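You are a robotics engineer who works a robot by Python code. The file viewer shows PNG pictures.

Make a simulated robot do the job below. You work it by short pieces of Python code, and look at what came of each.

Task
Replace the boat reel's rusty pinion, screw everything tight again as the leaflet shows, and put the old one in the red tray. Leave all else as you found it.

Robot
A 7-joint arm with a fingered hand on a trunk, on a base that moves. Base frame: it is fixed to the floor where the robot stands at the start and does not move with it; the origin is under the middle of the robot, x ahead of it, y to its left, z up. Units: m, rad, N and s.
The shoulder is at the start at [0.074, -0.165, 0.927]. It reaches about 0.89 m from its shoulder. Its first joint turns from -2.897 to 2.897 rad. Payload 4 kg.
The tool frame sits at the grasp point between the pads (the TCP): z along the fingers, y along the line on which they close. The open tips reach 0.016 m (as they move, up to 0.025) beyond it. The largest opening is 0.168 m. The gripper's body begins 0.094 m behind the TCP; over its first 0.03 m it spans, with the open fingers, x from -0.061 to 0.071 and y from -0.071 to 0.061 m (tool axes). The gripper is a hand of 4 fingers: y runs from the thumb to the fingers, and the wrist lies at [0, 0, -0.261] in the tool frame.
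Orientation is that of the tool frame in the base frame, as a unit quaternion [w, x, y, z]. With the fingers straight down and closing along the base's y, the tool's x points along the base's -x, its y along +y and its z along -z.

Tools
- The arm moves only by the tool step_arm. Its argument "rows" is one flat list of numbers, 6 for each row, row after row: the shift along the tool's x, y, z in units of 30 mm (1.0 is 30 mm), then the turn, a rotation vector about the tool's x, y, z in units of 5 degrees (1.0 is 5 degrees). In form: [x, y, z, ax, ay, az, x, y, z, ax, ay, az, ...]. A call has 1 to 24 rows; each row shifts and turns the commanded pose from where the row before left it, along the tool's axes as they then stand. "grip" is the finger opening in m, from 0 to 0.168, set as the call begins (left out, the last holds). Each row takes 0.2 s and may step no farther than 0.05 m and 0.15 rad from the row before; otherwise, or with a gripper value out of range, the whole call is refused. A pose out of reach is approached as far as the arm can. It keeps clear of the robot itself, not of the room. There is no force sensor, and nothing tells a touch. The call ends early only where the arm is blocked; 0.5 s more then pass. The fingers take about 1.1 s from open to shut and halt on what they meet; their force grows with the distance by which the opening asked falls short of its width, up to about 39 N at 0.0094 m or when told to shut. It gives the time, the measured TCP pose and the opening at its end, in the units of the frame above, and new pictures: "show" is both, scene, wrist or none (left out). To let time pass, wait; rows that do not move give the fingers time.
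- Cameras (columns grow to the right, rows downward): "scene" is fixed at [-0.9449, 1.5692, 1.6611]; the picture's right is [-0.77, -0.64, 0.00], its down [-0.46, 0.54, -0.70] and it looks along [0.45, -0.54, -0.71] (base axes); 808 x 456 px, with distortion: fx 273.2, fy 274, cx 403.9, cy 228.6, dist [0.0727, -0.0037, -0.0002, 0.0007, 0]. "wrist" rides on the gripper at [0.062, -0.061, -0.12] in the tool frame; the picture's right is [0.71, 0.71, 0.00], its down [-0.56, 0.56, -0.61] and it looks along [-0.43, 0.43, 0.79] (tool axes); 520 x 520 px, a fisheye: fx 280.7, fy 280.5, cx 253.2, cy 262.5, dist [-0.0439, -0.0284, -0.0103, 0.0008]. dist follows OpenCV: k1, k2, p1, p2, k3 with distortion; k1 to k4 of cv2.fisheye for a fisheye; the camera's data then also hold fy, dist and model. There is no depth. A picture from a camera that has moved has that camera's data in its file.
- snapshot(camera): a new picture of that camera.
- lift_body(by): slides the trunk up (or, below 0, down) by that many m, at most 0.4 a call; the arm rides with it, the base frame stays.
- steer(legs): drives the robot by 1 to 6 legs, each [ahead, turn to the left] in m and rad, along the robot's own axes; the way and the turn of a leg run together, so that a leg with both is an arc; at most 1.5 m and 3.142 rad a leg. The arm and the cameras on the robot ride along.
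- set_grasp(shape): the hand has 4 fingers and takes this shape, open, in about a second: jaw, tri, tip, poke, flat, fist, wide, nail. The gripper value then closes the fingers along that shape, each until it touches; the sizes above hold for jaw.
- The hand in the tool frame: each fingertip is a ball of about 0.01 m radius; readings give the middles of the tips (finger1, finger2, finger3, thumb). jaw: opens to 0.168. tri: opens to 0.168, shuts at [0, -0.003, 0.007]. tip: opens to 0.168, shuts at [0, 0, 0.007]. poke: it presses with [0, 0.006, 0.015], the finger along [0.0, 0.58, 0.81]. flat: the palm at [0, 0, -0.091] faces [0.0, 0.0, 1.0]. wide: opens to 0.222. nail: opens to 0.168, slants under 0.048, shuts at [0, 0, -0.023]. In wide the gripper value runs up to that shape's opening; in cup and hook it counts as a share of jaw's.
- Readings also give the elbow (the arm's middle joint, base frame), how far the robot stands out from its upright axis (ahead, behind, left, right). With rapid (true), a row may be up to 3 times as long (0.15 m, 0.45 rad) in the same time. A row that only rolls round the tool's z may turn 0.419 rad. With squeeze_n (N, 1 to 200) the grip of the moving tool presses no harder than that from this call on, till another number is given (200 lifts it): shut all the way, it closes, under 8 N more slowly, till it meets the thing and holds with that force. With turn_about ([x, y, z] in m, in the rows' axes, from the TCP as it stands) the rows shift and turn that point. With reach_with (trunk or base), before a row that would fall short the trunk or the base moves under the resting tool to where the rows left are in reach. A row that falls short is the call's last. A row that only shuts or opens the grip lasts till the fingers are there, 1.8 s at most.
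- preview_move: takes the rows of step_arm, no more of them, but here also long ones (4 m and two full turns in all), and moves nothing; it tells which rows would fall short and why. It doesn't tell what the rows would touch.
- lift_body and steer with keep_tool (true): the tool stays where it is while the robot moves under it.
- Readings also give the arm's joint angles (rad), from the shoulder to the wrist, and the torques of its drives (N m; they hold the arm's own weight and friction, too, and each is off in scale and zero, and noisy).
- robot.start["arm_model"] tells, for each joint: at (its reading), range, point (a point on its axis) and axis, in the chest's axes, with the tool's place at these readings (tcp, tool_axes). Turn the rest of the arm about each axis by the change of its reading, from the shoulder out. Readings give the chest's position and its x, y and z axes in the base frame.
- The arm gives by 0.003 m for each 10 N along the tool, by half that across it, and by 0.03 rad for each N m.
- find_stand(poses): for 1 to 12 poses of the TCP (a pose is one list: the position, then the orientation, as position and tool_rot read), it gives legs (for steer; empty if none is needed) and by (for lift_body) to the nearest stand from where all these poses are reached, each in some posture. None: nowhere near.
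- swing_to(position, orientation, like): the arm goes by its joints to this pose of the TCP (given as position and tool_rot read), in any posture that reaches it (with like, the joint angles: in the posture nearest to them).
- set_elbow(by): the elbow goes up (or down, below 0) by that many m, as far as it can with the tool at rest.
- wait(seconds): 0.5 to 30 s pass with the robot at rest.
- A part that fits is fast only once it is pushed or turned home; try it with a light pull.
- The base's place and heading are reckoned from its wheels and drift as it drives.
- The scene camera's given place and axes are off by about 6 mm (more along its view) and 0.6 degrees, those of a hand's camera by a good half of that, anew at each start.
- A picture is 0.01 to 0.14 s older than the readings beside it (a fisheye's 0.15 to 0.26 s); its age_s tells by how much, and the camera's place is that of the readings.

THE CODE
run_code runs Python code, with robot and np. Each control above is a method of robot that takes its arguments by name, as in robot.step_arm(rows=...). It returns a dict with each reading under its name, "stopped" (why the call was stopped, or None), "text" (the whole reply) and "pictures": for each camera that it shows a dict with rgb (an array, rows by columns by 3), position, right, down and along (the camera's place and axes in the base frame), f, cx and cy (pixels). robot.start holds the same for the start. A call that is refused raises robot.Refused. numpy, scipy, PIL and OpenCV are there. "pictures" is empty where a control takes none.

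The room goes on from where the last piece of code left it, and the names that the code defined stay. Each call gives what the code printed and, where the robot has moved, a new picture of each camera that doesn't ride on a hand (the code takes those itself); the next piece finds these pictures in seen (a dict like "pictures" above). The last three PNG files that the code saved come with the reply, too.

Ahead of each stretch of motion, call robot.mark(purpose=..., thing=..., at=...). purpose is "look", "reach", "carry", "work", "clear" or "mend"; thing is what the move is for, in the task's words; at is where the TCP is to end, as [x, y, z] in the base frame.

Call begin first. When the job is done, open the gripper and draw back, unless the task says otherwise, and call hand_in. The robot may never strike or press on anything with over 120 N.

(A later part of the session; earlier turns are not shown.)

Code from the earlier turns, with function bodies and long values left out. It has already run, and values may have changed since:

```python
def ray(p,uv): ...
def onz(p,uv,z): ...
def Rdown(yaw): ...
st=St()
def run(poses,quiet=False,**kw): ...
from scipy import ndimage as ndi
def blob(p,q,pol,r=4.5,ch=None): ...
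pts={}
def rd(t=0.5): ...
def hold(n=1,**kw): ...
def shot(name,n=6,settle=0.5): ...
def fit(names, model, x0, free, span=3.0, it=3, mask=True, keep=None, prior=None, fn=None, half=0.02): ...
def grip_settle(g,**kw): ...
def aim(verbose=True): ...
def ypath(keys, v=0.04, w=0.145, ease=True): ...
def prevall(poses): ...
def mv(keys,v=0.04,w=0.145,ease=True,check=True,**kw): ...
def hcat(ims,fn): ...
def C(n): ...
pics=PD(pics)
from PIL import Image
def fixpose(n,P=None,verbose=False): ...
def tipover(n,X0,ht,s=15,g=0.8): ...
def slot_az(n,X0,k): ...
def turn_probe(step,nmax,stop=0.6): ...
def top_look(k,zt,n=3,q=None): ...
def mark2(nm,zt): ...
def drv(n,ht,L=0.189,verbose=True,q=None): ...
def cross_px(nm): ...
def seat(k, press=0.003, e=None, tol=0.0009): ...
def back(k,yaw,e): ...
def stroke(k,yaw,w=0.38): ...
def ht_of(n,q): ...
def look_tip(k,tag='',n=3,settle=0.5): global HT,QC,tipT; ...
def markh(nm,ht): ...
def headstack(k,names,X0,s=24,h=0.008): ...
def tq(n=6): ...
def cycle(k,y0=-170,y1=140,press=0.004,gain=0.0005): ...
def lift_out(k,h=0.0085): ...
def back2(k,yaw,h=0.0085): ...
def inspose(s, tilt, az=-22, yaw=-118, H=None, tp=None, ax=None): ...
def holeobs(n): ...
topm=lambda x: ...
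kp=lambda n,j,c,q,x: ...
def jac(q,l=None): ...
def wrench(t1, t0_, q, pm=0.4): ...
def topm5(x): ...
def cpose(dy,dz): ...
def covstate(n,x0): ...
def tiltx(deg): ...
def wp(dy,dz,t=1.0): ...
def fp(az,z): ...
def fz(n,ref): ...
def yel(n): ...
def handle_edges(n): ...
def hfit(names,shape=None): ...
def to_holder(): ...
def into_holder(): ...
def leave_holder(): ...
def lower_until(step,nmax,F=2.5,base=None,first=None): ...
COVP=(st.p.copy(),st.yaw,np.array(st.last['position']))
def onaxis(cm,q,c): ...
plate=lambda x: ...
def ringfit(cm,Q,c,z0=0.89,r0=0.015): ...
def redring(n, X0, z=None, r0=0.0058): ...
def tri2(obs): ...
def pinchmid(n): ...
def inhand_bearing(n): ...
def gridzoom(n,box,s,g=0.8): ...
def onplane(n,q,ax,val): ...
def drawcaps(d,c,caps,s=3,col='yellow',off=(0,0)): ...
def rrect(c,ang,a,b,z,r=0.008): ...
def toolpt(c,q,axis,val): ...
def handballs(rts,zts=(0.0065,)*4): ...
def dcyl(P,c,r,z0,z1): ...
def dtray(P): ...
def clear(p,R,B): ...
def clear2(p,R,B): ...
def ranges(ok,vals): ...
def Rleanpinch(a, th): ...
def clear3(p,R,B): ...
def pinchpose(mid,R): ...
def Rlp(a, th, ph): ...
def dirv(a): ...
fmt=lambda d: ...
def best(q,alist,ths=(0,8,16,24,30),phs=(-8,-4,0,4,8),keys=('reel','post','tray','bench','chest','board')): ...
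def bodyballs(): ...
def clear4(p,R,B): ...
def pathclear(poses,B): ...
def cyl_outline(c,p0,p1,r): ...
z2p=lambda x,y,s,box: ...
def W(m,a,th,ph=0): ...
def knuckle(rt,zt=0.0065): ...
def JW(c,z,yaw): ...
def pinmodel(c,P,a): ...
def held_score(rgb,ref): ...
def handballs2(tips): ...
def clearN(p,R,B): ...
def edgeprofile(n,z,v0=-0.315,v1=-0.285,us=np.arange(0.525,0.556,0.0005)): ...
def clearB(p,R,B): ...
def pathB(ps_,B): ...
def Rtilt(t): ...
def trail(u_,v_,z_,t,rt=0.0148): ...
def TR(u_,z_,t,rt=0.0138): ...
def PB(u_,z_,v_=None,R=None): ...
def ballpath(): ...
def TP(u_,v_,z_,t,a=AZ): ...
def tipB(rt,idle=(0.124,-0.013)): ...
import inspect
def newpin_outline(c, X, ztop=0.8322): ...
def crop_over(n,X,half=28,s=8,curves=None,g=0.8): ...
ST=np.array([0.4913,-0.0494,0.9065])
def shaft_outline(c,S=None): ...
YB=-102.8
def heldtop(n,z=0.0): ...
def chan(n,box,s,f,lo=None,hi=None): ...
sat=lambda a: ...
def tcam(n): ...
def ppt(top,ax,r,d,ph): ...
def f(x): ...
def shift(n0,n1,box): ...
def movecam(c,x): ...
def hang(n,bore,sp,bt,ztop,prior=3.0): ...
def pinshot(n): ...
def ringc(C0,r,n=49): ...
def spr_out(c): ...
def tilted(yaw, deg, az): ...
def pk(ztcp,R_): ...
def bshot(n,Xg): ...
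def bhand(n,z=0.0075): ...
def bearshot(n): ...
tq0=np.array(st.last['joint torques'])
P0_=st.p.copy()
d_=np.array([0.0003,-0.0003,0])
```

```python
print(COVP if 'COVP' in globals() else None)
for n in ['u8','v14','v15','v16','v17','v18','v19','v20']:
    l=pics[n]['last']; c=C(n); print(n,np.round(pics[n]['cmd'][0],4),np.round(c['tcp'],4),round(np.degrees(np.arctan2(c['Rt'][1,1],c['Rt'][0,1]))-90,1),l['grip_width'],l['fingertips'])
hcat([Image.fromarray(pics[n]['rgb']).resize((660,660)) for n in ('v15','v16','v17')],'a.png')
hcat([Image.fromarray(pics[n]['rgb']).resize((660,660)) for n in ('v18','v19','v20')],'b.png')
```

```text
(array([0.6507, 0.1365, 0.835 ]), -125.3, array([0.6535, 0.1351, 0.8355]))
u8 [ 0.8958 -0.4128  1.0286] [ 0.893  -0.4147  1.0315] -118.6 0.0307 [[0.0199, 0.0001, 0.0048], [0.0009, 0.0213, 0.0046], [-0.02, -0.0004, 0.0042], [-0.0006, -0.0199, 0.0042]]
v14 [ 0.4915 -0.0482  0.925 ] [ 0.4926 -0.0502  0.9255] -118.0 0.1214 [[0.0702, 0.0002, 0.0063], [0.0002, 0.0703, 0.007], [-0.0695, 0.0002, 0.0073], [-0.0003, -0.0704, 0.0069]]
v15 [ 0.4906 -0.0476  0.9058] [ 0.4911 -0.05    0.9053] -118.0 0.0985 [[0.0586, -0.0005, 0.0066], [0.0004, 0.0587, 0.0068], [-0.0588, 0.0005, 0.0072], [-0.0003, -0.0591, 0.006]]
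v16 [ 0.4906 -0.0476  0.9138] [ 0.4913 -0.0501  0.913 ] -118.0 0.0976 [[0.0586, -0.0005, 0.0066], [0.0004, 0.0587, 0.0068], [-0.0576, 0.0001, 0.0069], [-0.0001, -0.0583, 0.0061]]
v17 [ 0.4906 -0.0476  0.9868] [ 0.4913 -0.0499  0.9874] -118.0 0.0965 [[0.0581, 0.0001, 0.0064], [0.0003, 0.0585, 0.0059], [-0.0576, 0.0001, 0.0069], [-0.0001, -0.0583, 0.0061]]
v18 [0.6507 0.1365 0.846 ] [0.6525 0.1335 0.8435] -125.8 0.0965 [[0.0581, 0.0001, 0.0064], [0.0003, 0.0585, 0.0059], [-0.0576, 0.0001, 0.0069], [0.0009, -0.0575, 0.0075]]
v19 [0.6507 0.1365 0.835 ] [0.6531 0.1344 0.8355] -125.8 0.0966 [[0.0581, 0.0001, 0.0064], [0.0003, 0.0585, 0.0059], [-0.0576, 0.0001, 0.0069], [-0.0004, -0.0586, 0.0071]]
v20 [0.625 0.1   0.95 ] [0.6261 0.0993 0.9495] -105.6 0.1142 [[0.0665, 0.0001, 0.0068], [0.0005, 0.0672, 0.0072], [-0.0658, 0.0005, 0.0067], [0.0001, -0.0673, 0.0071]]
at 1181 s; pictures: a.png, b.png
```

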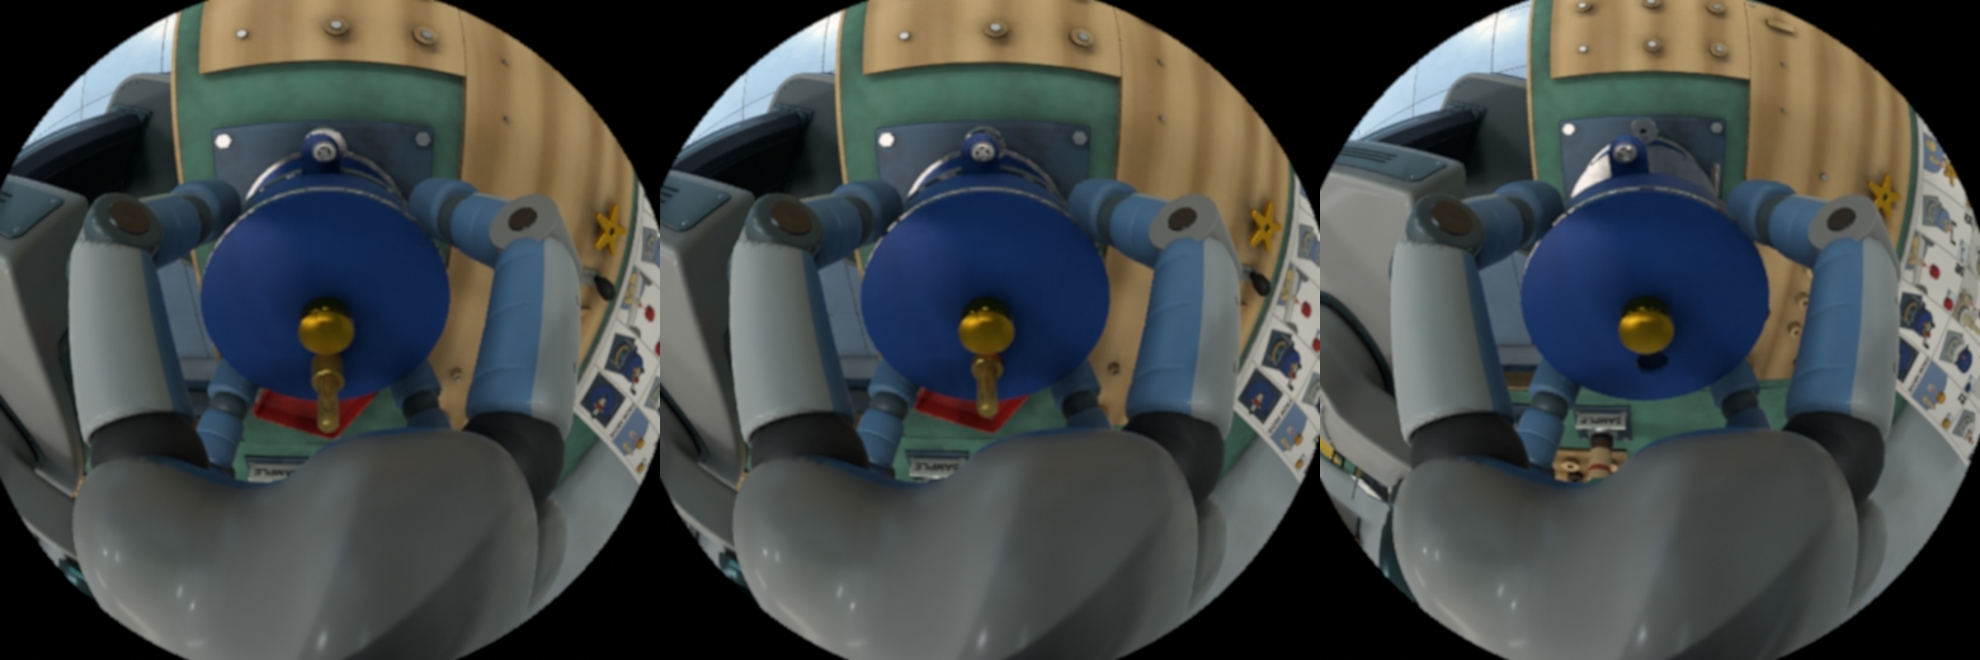

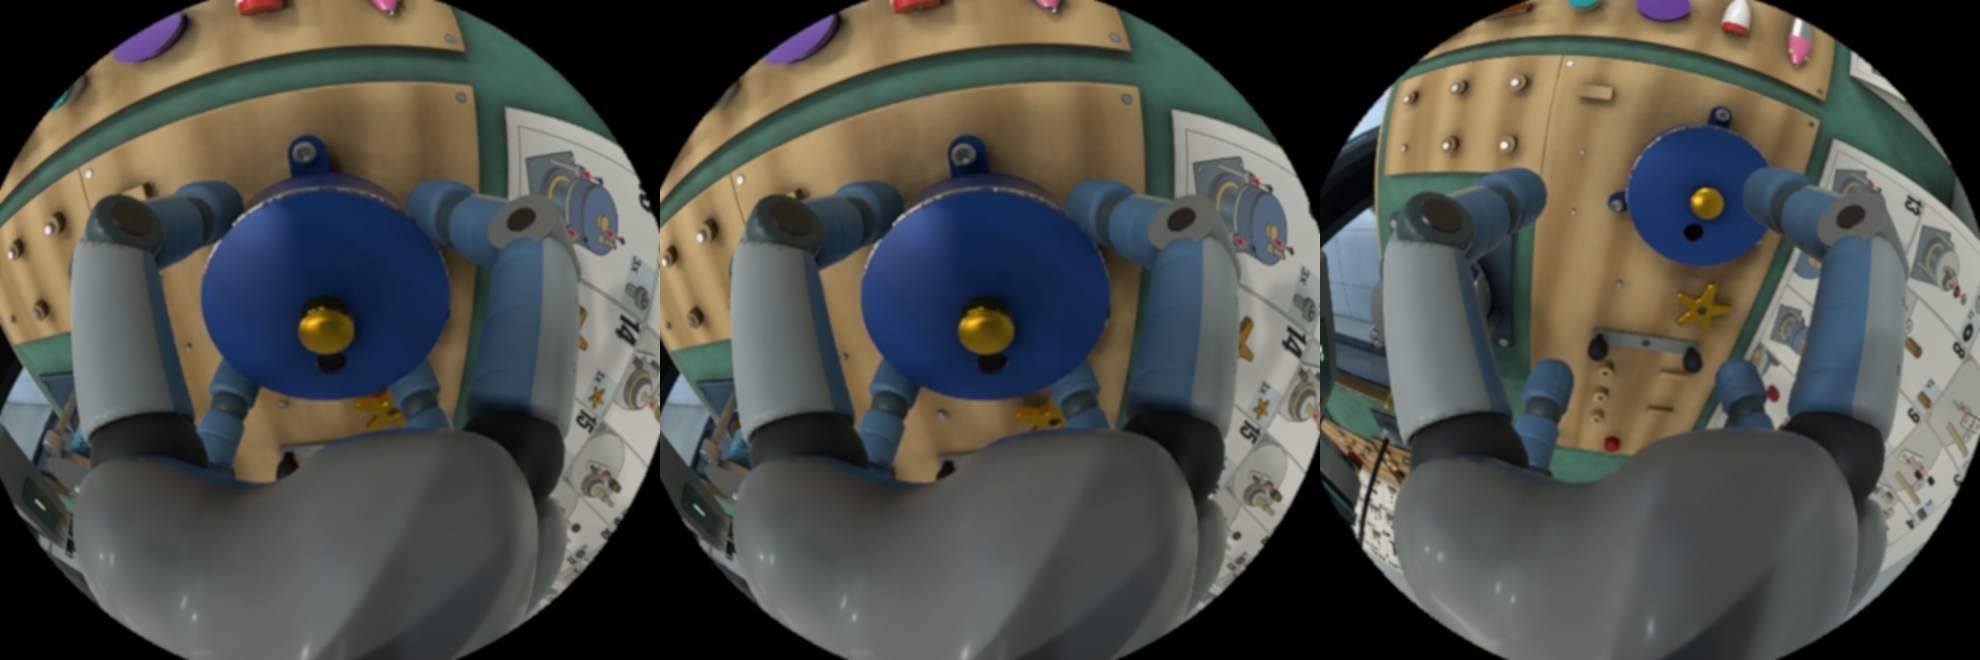

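```python
robot.mark(purpose='clear',thing='bearing',at=[0.4913,-0.047,0.935])
aim(True); P0_=st.p.copy()
r=run([(P0_+[0,0,0.0012],st.R),(P0_+[0,0,0.0016],st.R),(P0_+[0,0,0.0018],st.R),(P0_+[0,0,0.002],st.R)],grip=0.026,quiet=True); print(r['grip_width'],r['fingertips'])
if r['grip_width']<0.02: r=rd(0.5); print(r['grip_width'])
r=run([(P0_+[0,0,z],st.R) for z in (0.005,0.012,0.019,0.022)],quiet=True)
shot('w24'); fixpose('w24'); print(redring('w24',np.array([0.4913,-0.0494,0.906])),C('w24')['tcp'])
hcat([crop_over(n,ST-[0,0,0.008],half=40,s=10) for n in ('w24','p2')],'a.png')
```

```text
aim-tracked mm [-0.4 -0.1 -0.1]
0.0255 [[0.1223, 0.0, -0.0104], [-0.0001, 0.0228, 0.0075], [-0.122, 0.0004, -0.0102], [0.0, -0.024, 0.0071]]
(array([ 0.4916, -0.049 ,  0.906 ]), array([255.0207, 220.3925]), np.float64(5.473002374010101), np.float64(0.3194234257466401)) [ 0.4914 -0.0485  0.9324]
at 1184 s; pictures: scene, a.png
```

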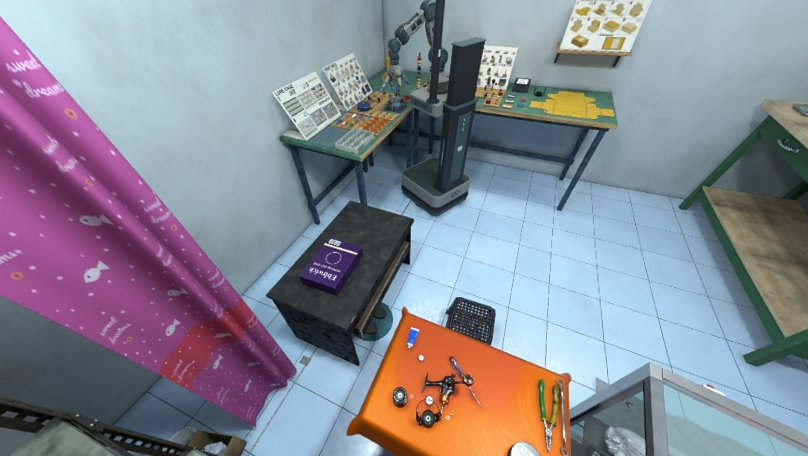

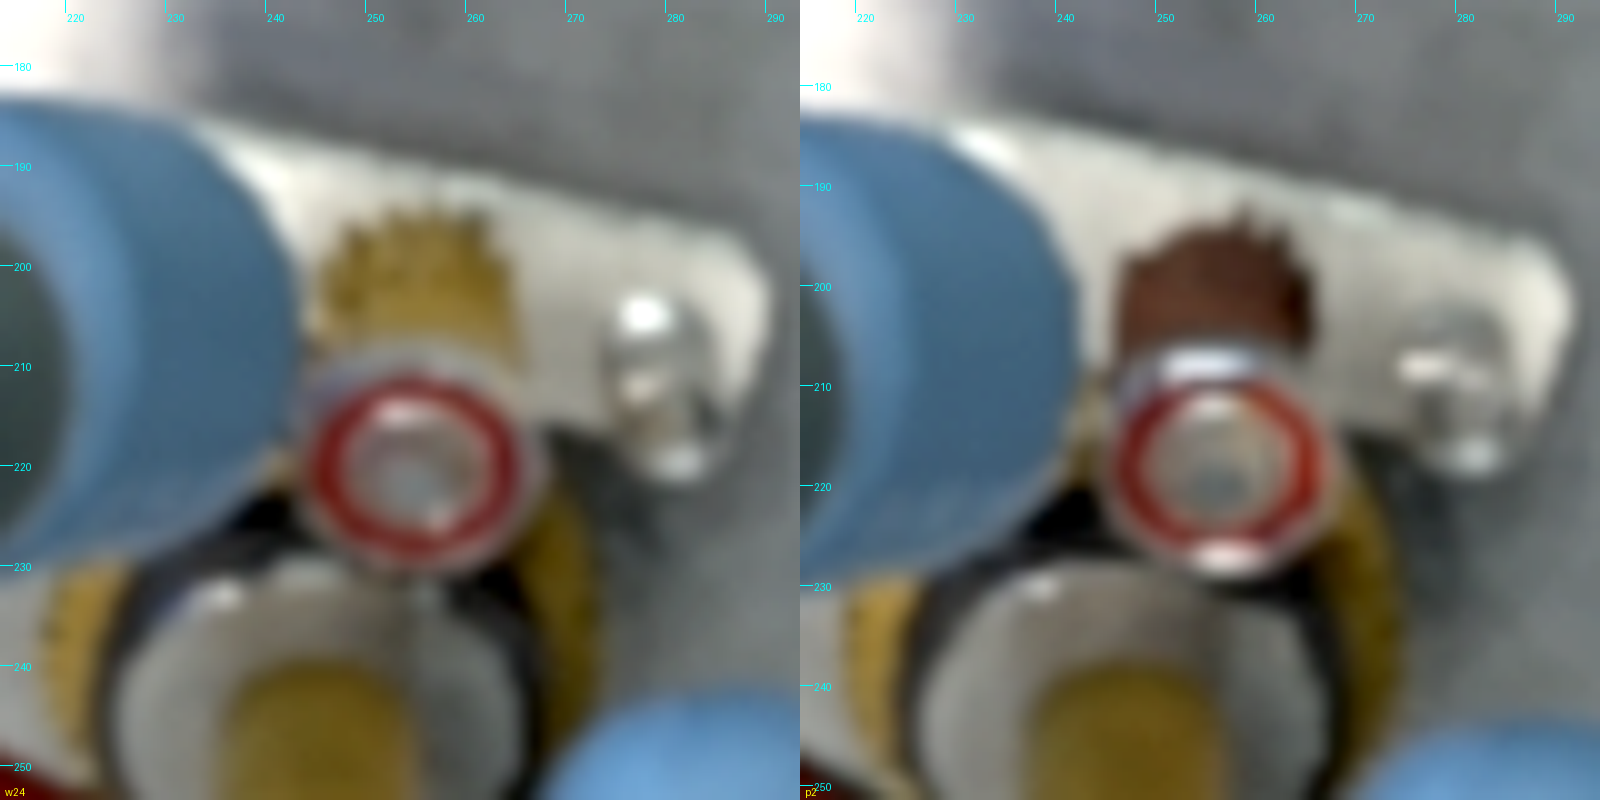

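```python
YP=-125.3
robot.mark(purpose='reach',thing='cover',at=[0.652,0.136,0.8355])
keys=[((0.493,-0.044,0.955),YB,0.02),((0.52,-0.01,0.968),-106,0.03),((0.61,0.09,0.945),-120,0.04),((0.6515,0.136,0.905),YP,0.03)]
aim(False); ps_=ypath(keys); print(len(ps_),pathB(ps_[1:],tipB(0.023))); prevall(ps_)
r=mv(keys)
r=robot.set_grasp(shape='jaw'); st.last=r; print(r['text'][:300])
shot('x1',settle=0); fixpose('x1',verbose=True)
CX=np.array([0.6531,0.1344,0.8387,0,0]); x=fit(['x1'],topm5,CX,[0,1,2,3,4],keep=kp,half=0.07,span=5); print(x,fit.rms,C('x1')['tcp'])
Image.fromarray(pics['x1']['rgb']).resize((1040,1040)).save('a.png')
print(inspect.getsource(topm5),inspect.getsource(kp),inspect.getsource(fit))
```

```text
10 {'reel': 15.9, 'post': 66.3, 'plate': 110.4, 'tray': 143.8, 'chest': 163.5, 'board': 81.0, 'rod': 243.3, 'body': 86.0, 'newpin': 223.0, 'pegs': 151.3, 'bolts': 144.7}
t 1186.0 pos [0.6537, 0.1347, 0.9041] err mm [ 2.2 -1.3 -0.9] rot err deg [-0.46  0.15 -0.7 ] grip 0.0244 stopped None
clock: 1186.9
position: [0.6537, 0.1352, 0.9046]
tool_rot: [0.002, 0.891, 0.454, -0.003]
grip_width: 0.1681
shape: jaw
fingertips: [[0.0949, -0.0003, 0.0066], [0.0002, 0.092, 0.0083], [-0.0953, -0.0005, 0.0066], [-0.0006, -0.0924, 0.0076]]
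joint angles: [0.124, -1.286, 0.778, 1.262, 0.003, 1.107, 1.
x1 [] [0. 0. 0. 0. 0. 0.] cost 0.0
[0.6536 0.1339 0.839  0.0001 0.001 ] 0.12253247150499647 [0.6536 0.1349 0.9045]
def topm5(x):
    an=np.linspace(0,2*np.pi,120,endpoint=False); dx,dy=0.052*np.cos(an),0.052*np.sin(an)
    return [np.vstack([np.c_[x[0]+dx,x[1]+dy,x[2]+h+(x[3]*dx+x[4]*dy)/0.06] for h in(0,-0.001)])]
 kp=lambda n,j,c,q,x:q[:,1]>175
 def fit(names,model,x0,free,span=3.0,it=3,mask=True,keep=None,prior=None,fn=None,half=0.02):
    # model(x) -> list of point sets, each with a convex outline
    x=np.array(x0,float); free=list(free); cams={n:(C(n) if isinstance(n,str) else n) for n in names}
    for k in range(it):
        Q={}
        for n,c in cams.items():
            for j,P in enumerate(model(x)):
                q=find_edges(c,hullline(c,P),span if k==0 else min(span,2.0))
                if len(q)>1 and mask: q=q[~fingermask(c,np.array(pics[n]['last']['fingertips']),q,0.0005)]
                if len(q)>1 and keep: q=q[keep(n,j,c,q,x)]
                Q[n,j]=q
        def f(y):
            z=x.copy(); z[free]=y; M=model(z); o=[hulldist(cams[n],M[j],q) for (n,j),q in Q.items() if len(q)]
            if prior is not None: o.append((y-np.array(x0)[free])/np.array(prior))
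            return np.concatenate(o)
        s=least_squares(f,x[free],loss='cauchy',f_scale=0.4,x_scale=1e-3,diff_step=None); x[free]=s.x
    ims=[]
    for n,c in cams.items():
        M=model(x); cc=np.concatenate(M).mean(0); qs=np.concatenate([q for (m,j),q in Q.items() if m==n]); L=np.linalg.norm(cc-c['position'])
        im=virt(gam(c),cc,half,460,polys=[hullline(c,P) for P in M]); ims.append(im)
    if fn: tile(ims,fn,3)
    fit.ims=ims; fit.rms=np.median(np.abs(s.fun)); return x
at 1187 s; pictures: scene, a.png
```

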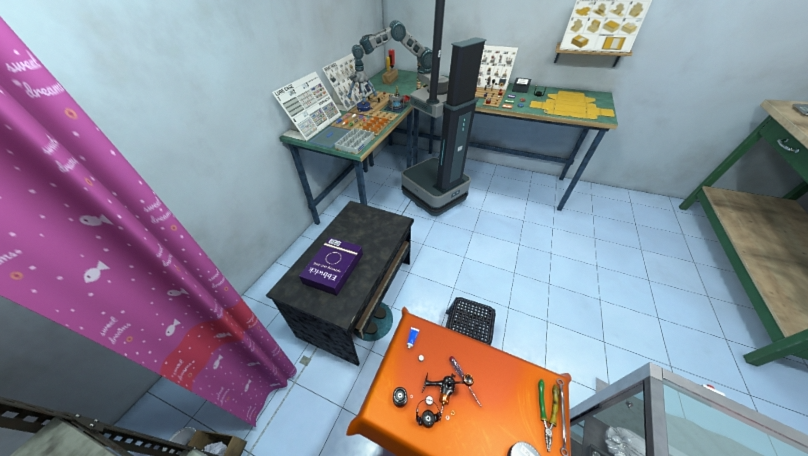

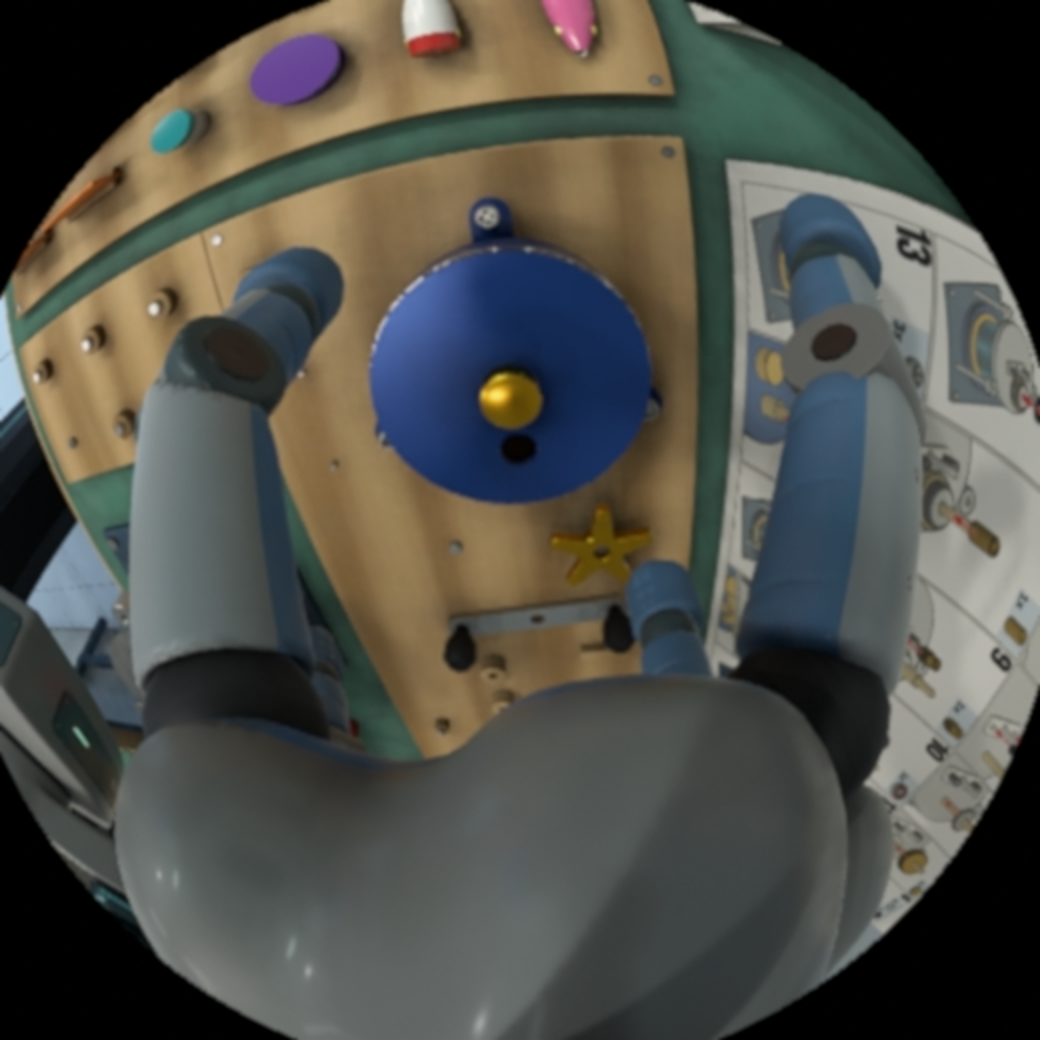

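```python
aim(True); P0_=st.p.copy(); c=C('x1'); d_=np.array([x[0],x[1],0.837])-c['tcp']; print(d_)
r=run([(P0_+np.array([d_[0]*a,d_[1]*a,d_[2]*b]),st.R) for a,b in((0.4,0.08),(0.8,0.25),(1,0.48),(1,0.7),(1,0.87),(1,0.97),(1,1))],grip=0.118)
shot('x2',settle=0); c=C('x2'); x2=fit(['x2'],topm5,x,[0,1,2,3,4],keep=kp,half=0.07,span=5); print(x2,fit.rms,c['tcp'],st.last['grip_width'])
off_=x2[:2]-c['tcp'][:2]; print('off',off_*1000)
if np.linalg.norm(off_)<0.0025:
    r=grip_settle(0.085,squeeze_n=7); print(r['grip_width']); r=hold(grip=0.085,squeeze_n=14,quiet=True); print(r['grip_width'],r['fingertips'])
    shot('x3'); c=C('x3'); x3=fit(['x3'],topm5,x,[0,1,2,3,4],keep=kp,half=0.07,span=5); print(x3,fit.rms,c['tcp'])
    hcat([Image.fromarray(pics[n]['rgb']).resize((900,900)) for n in ('x2','x3')],'a.png')
```

```text
aim-tracked mm [ 1.4 -1.  -0.5]
[ 0.     -0.001  -0.0675]
t 1188.9 pos [0.6527, 0.1336, 0.8384] err mm [-0.2 -0.4  1.4] rot err deg [-0.36  0.2  -0.7 ] grip 0.118 stopped None
[0.6534 0.1339 0.8404 0.     0.0004] 0.1344099234804048 [0.6525 0.1332 0.8379] 0.118
off [0.9153 0.6639]
0.0973
0.096 [[0.0589, -0.0005, 0.0068], [0.0004, 0.0579, 0.0073], [-0.0571, 0.0001, 0.0074], [0.0001, -0.0573, 0.0064]]
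[0.654  0.1333 0.8407 0.     0.0001] 0.12275456930632345 [0.6528 0.1333 0.8374]
at 1192 s; pictures: scene, a.png
```

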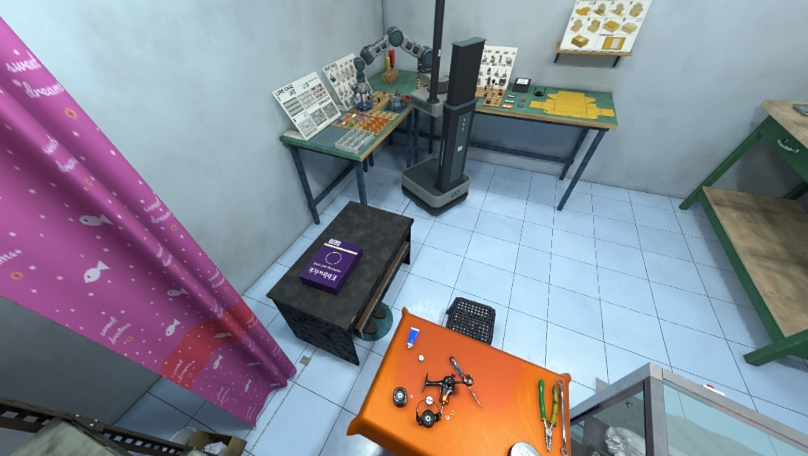

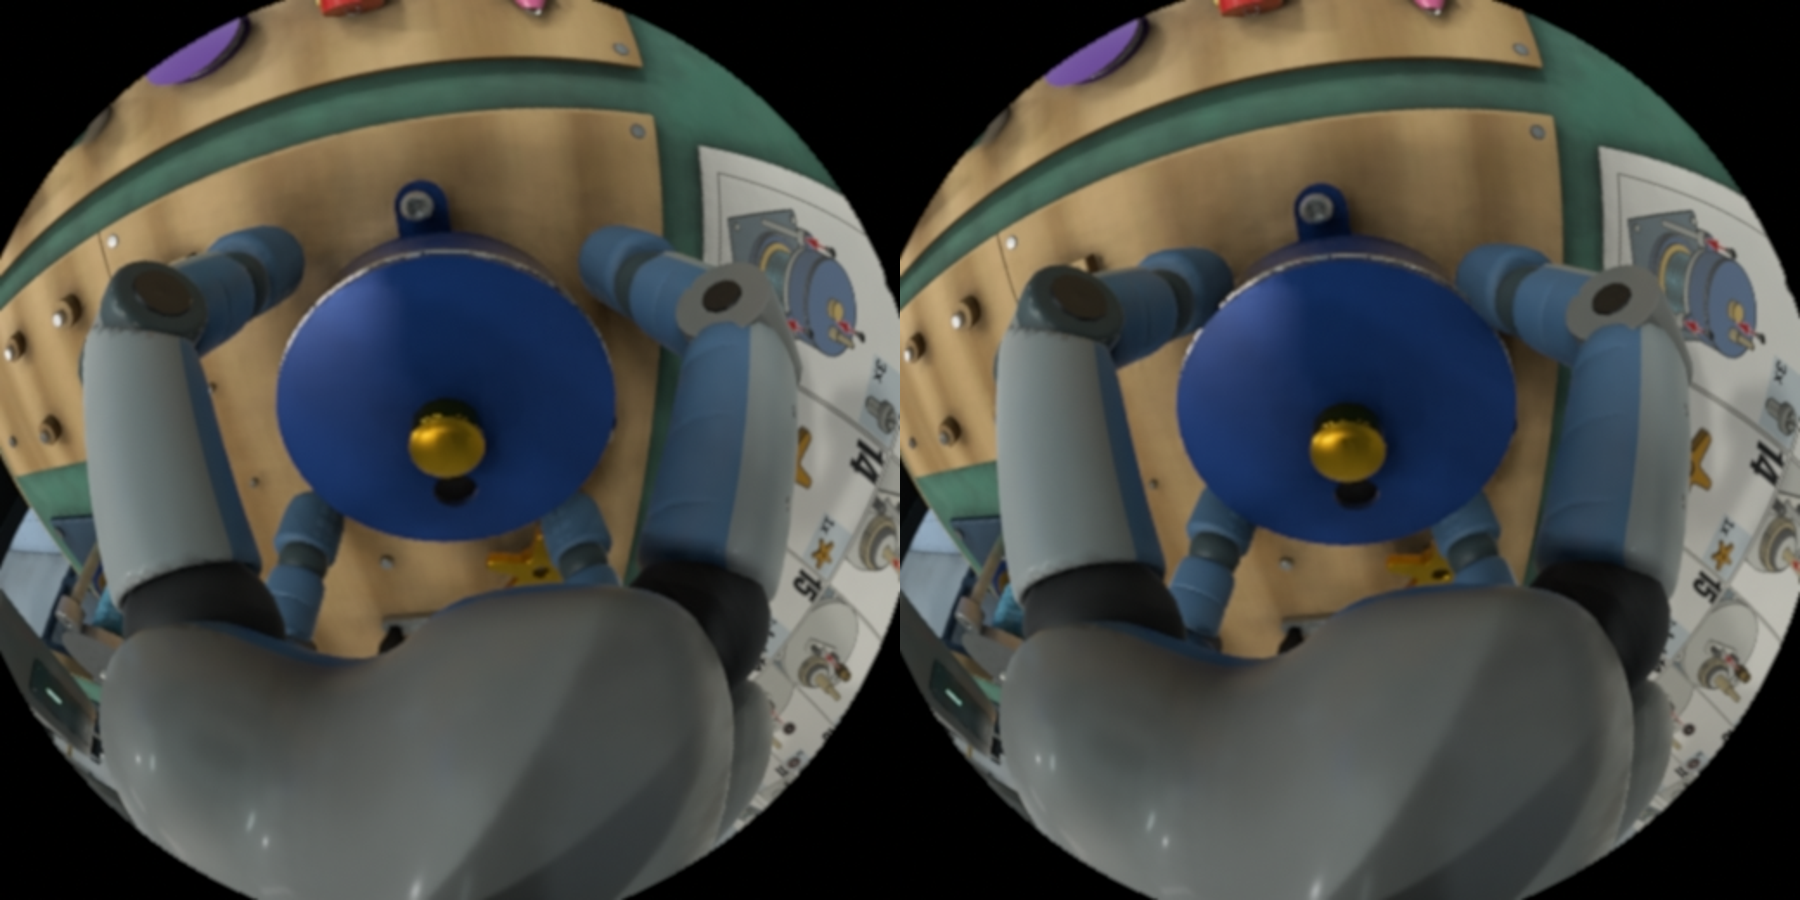

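```python
robot.mark(purpose='carry',thing='cover',at=[0.4909,-0.0496,0.906])
aim(False); x0,y0=st.p[:2]
keys=[((x0,y0,0.852),YP,0.008),((0.645,0.125,0.90),YP,0.02),((0.615,0.093,0.958),YP,0.025),((0.56,0.03,0.99),YP,0.028),((0.51,-0.025,0.992),YP,0.025),((0.4905,-0.0478,0.985),YP,0.012)]
ps_=ypath(keys); print(len(ps_)); prevall(ps_)
r=mv(keys)
shot('x4'); fixpose('x4',verbose=True); c=C('x4'); print(c['tcp'],st.last['grip_width'],st.last['fingertips'])
def covhand(n):
    c=C(n); x0_=np.r_[c['tcp']+[0,0,0.0033],0,0]; x=fit([n],topm5,x0_,[0,1,2,3,4],keep=kp,half=0.07,span=5); return x
for n in('v15','v16','v17','x3','x4'):
    x=covhand(n); print(n,np.round(x,4),'in tool',np.round((x[:3]-C(n)['tcp'])@C(n)['Rt']*1000,1))
Image.fromarray(pics['x4']['rgb']).resize((1040,1040)).save('a.png')
hcat([gridzoom(n,[205,85,295,165],7) for n in ('x4','v17','v15')],'b.png')
```

```text
18
t 1195.9 pos [0.4894, -0.0433, 0.9867] err mm [-1.1  4.5  1.7] rot err deg [-0.21  0.15 -0.7 ] grip 0.0959 stopped None
x4 ['boltBL', 'boltFL'] [ 0.19 -1.52 -0.33 -0.01 -0.01 -0.02] cost 0.9
[ 0.4893 -0.0453  0.986 ] 0.0959 [[0.0589, -0.0005, 0.0068], [0.0004, 0.0579, 0.0073], [-0.0571, 0.0001, 0.0074], [0.0001, -0.0573, 0.0064]]
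v15 [ 0.4915 -0.0506  0.909   0.0002  0.0002] in tool [-0.4  0.6 -3.6]
v16 [ 0.4917 -0.0507  0.9167  0.0001  0.0001] in tool [-0.3  0.7 -3.7]
v17 [ 0.4917 -0.0506  0.9904  0.     -0.0001] in tool [-0.4  0.7 -3. ]
x3 [0.654  0.1334 0.8407 0.0001 0.    ] in tool [ 0.7  0.9 -3.3]
x4 [ 0.4905 -0.0453  0.9892 -0.0001 -0.0001] in tool [ 0.7  0.9 -3.2]
at 1196 s; pictures: scene, a.png, b.png
```

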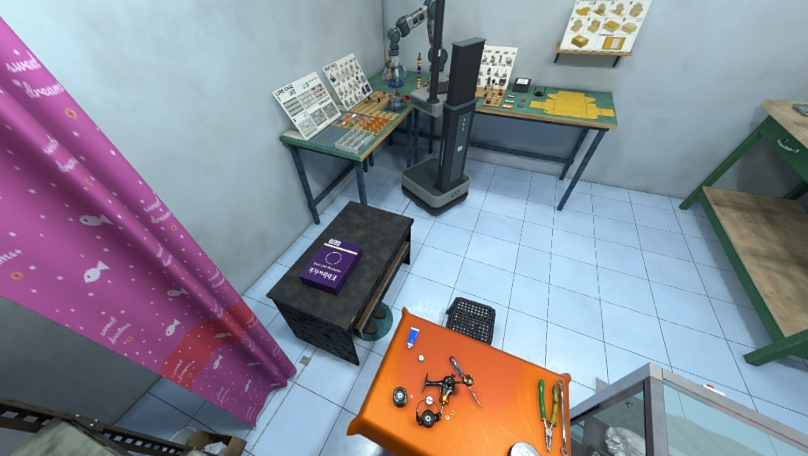

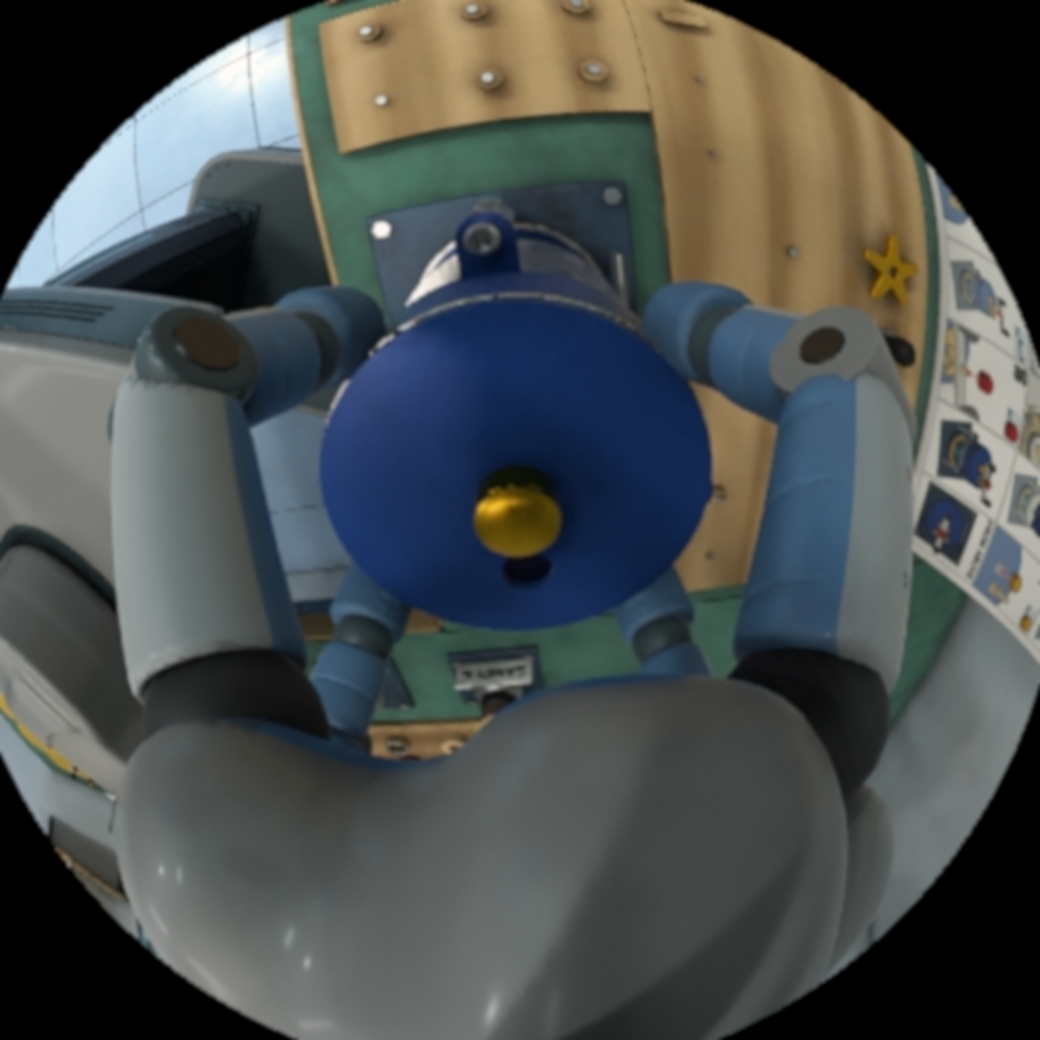

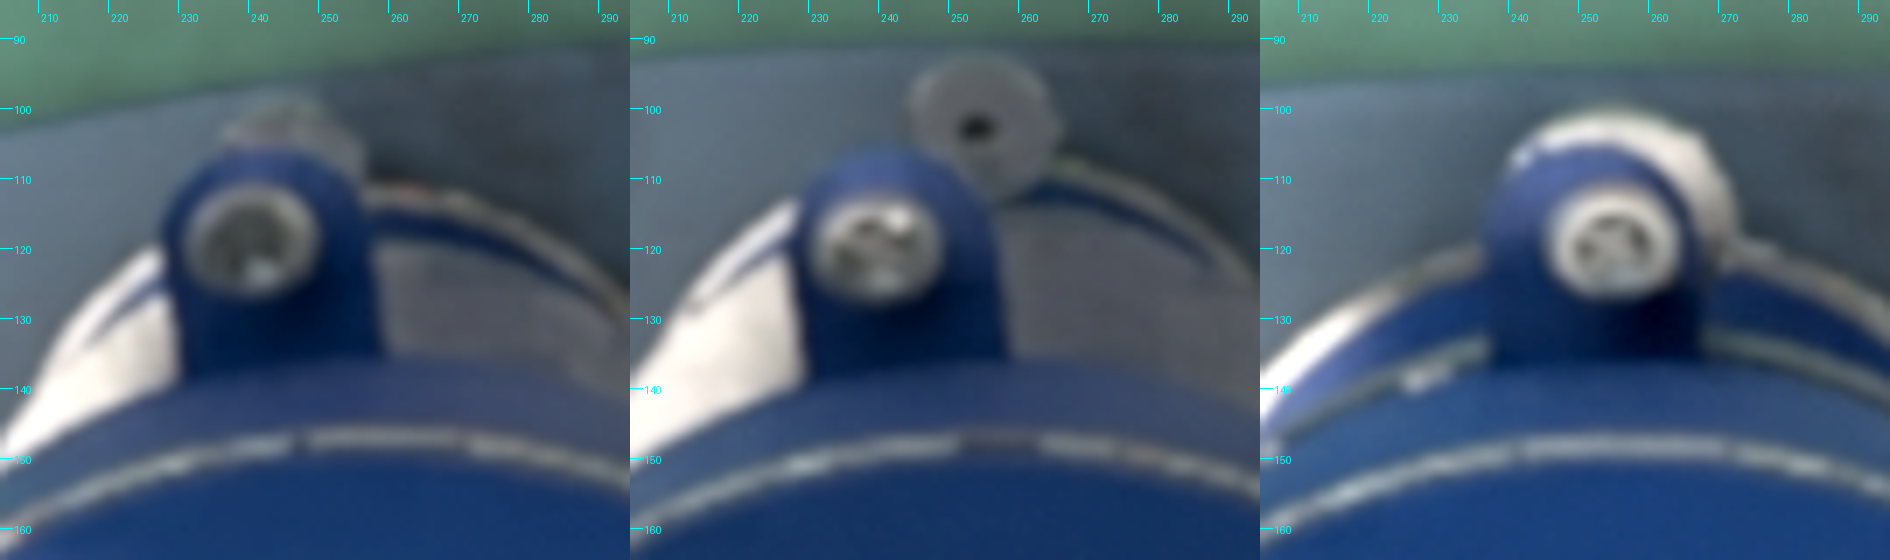

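```python
def edge_pts(n,p0,p1,nrm,span=4,k=12,f=lambda a:a[...,0]):
    a=f(pics[n]['rgb'].astype(float)); out=[]; nrm=np.array(nrm,float); nrm/=np.linalg.norm(nrm); ts=np.arange(-span,span+.01,0.1)
    for u in np.linspace(0,1,k):
        q=np.array(p0)*(1-u)+np.array(p1)*u; P_=q+ts[:,None]*nrm; g=np.abs(np.gradient(ndi.map_coordinates(a,P_.T[::-1],order=3))); m=g>0.6*g.max(); out.append(q+nrm*(ts[m]*g[m]).sum()/g[m].sum())
    return np.array(out)
def azi(v): return np.degrees(np.arctan2(v[1],v[0]))
def cover_az(n,xl=229,xr=258):
    c=C(n); x=covhand(n)
    L_=edge_pts(n,(xl-0.5,124),(xl+0.5,135),(1,0)); R_=edge_pts(n,(xr-0.5,122),(xr+0.5,133),(1,0))
    ze=x[2]-0.027; Lw,Rw=onz(c,L_,ze),onz(c,R_,ze); mid=(Lw.mean(0)+Rw.mean(0))/2
    return x,azi(mid[:2]-x[:2]),np.linalg.norm(Lw.mean(0)-Rw.mean(0)),np.linalg.norm(mid[:2]-x[:2])
print(cover_az('x4')); print(cover_az('v17')); print(cover_az('v15',237,267))
AXs=np.array([0.4913,-0.0494]); print({k:(round(azi(pts[k][:2]-AXs),2),round(np.linalg.norm(pts[k][:2]-AXs),4)) for k in('sL','sB','sF','shaft')})
c=C('v17'); print('post hole in v17',onz(c,(254.0,102.9),0.878)); c=C('x4')
hcat([gridzoom(n,[235,255,295,305],10,g=0.5) for n in ('x4','v17','x3')],'a.png')
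c=C('x1'); x=covhand('x3'); hq=blob(pics['x1'],np.array([259.5,224.]),-1,13); print(hq,onz(c,hq,0.839),azi(onz(c,hq,0.839)[:2]-np.array([0.6536,0.1339])),np.linalg.norm(onz(c,hq,0.839)[:2]-np.array([0.6536,0.1339])))
print(np.degrees(np.arctan2(C('x4')['Rt'][1,1],C('x4')['Rt'][0,1]))-90)
```

```text
(array([ 0.4905, -0.0453,  0.9892, -0.0001, -0.0001]), np.float64(106.28094155522355), np.float64(0.015541313567902788), np.float64(0.057266802876969794))
(array([ 0.4917, -0.0506,  0.9904,  0.    , -0.0001]), np.float64(113.50950459222128), np.float64(0.015444233042752328), np.float64(0.0577309092042714))
(array([ 0.4915, -0.0506,  0.909 ,  0.0002,  0.0002]), np.float64(109.19015177013829), np.float64(0.01520013643417412), np.float64(0.057355770031640815))
{'sL': (np.float64(107.22), np.float64(0.0616)), 'sB': (np.float64(-7.26), np.float64(0.0619)), 'sF': (np.float64(-137.16), np.float64(0.0612)), 'shaft': (np.float64(-71.74), np.float64(0.0262))}
post hole in v17 [0.4728 0.0099 0.878 ]
[258.7479 223.7053] [0.6605 0.1097 0.839 ] -74.13662600487703 0.025195207096159907
-126.01331062767247
at 1196 s; pictures: a.png
```

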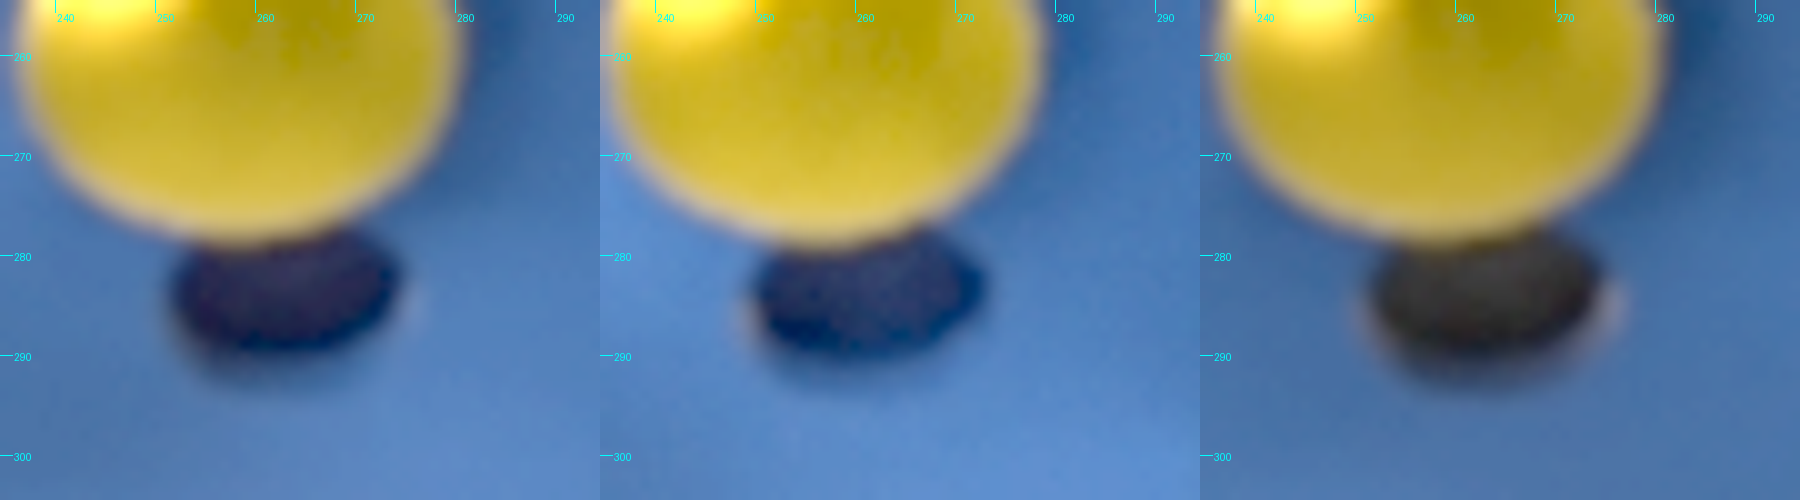

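```python
aim(True); P0_=st.p.copy(); d_=np.array([0.0011,-0.0052,0.952-0.986]); YV=YP+0.9
r=run([(P0_+np.array([d_[0]*a,d_[1]*a,d_[2]*b]),Rdown(YP+0.9*a)) for a,b in((0.5,0.1),(0.9,0.32),(1,0.58),(1,0.8),(1,0.95),(1,1))]); st.yaw=YV
def covshot(n):
    shot(n); fixpose(n); c=C(n); x,az_,w_,_=cover_az(n)
    print(n,'tcp',np.round(c['tcp'],4),'cmd',np.round(st.p,4),'cover',np.round(x,4),'err mm',np.round((x[:2]-[0.4916,-0.0505])*1000,1),'ear az',round(az_,2),round(w_,4),'F',wrench(st.last['joint torques'],tq0,st.last['joint angles'],pm=0.15)[0])
    hcat([gridzoom(n,[205,85,295,165],9),gridzoom(n,[220,250,310,330],9,g=0.6)],'a.png'); return x
tq0=np.array(st.last['joint torques']); x=covshot('x5')
```

```text
aim-tracked mm [-1.4  2.4  0.7]
t 1198.2 pos [0.4901, -0.0518, 0.9508] err mm [-0.1 -1.2 -0.9] rot err deg [-0.31  0.1  -0.68] grip 0.0959 stopped None
x5 tcp [ 0.4902 -0.0527  0.9513] cmd [ 0.4902 -0.0506  0.9517] cover [ 0.4915 -0.0527  0.9546 -0.      0.0001] err mm [-0.1 -2.2] ear az 107.19 0.0155 F [ 0.27  0.34 -0.76 -0.05  0.04 -0.01]
at 1199 s; pictures: scene, a.png
```

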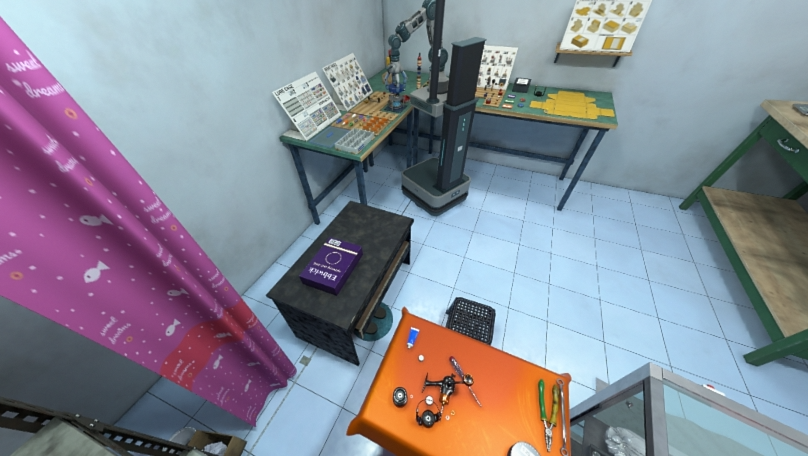

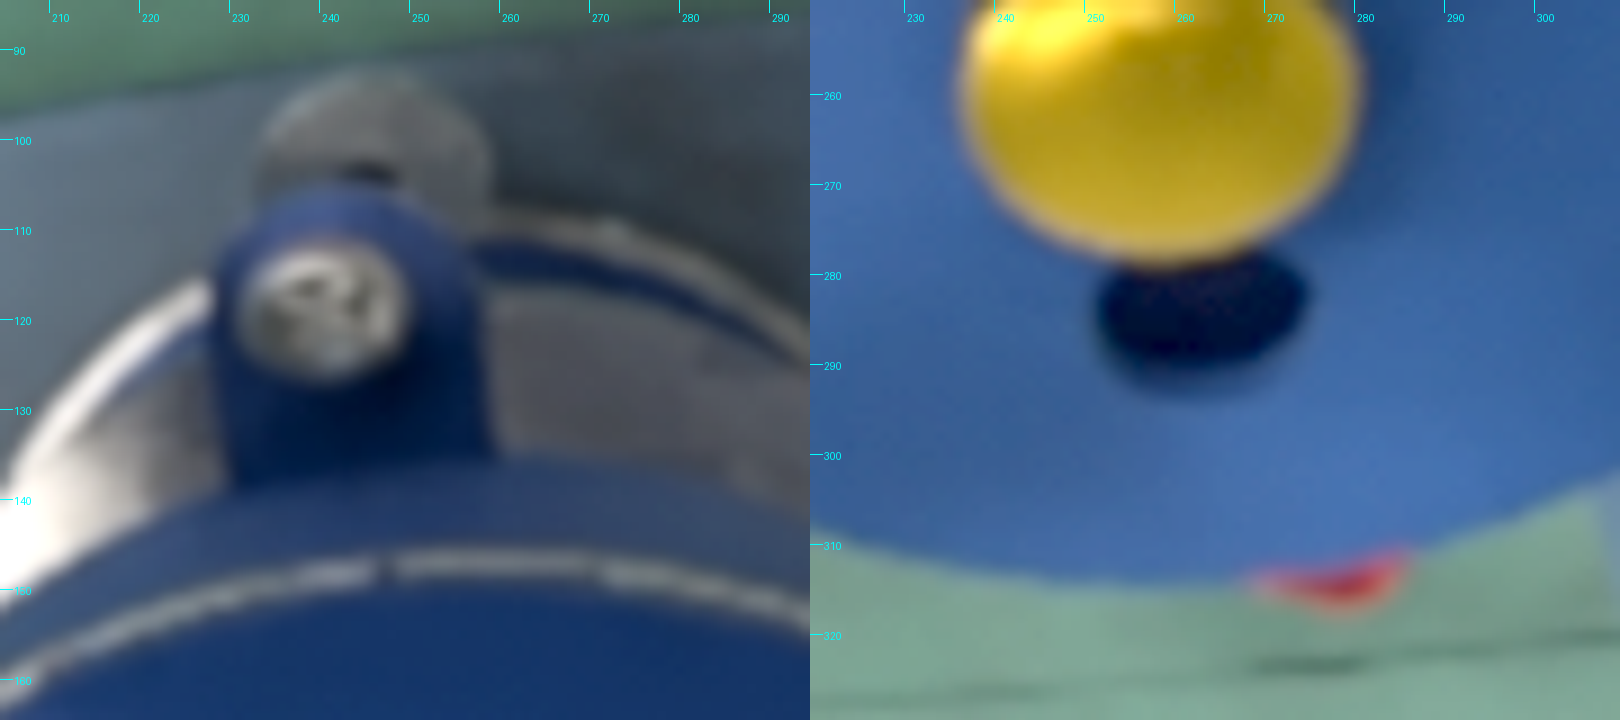

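```python
c=C('w10'); DSx=np.array([0.4995,-0.0743]); 
for n,q in (('w10',(244.5,293.5)),('p11',(244.2,297.7)),('p10',(242.5,271.5))):
    c=C(n); d=ray(c,q); o=c['position']; t=((DSx-o[:2])@d[:2])/(d[:2]@d[:2]); print(n,'sleeve top',o+t*d)
aim(True); P0_=st.p.copy(); d_=np.array([0.0001,0.0019,0.9235-0.9513])
r=run([(P0_+np.array([d_[0]*a,d_[1]*a,d_[2]*b]),st.R) for a,b in((0.6,0.03),(1,0.13),(1,0.3),(1,0.48),(1,0.66),(1,0.82),(1,0.94),(1,1))])
x=covshot('x6')
```

```text
w10 sleeve top [ 0.4996 -0.0742  0.922 ]
p11 sleeve top [ 0.4997 -0.0742  0.9222]
p10 sleeve top [ 0.4997 -0.0742  0.9211]
  aim-tracked mm [-0.1 -0.3  0. ]
t 1200.8 pos [0.4913, -0.0477, 0.9239] err mm [ 1.  1. -0.] rot err deg [-0.31  0.1  -0.68] grip 0.0959 stopped None
x6 tcp [ 0.491  -0.0502  0.9235] cmd [ 0.4903 -0.0487  0.9239] cover [ 0.4922 -0.0501  0.9268  0.0001 -0.0002] err mm [0.6 0.4] ear az 107.38 0.0158 F [-0.17 -0.29 -0.39  0.08 -0.03 -0.03]
at 1201 s; pictures: scene, a.png
```

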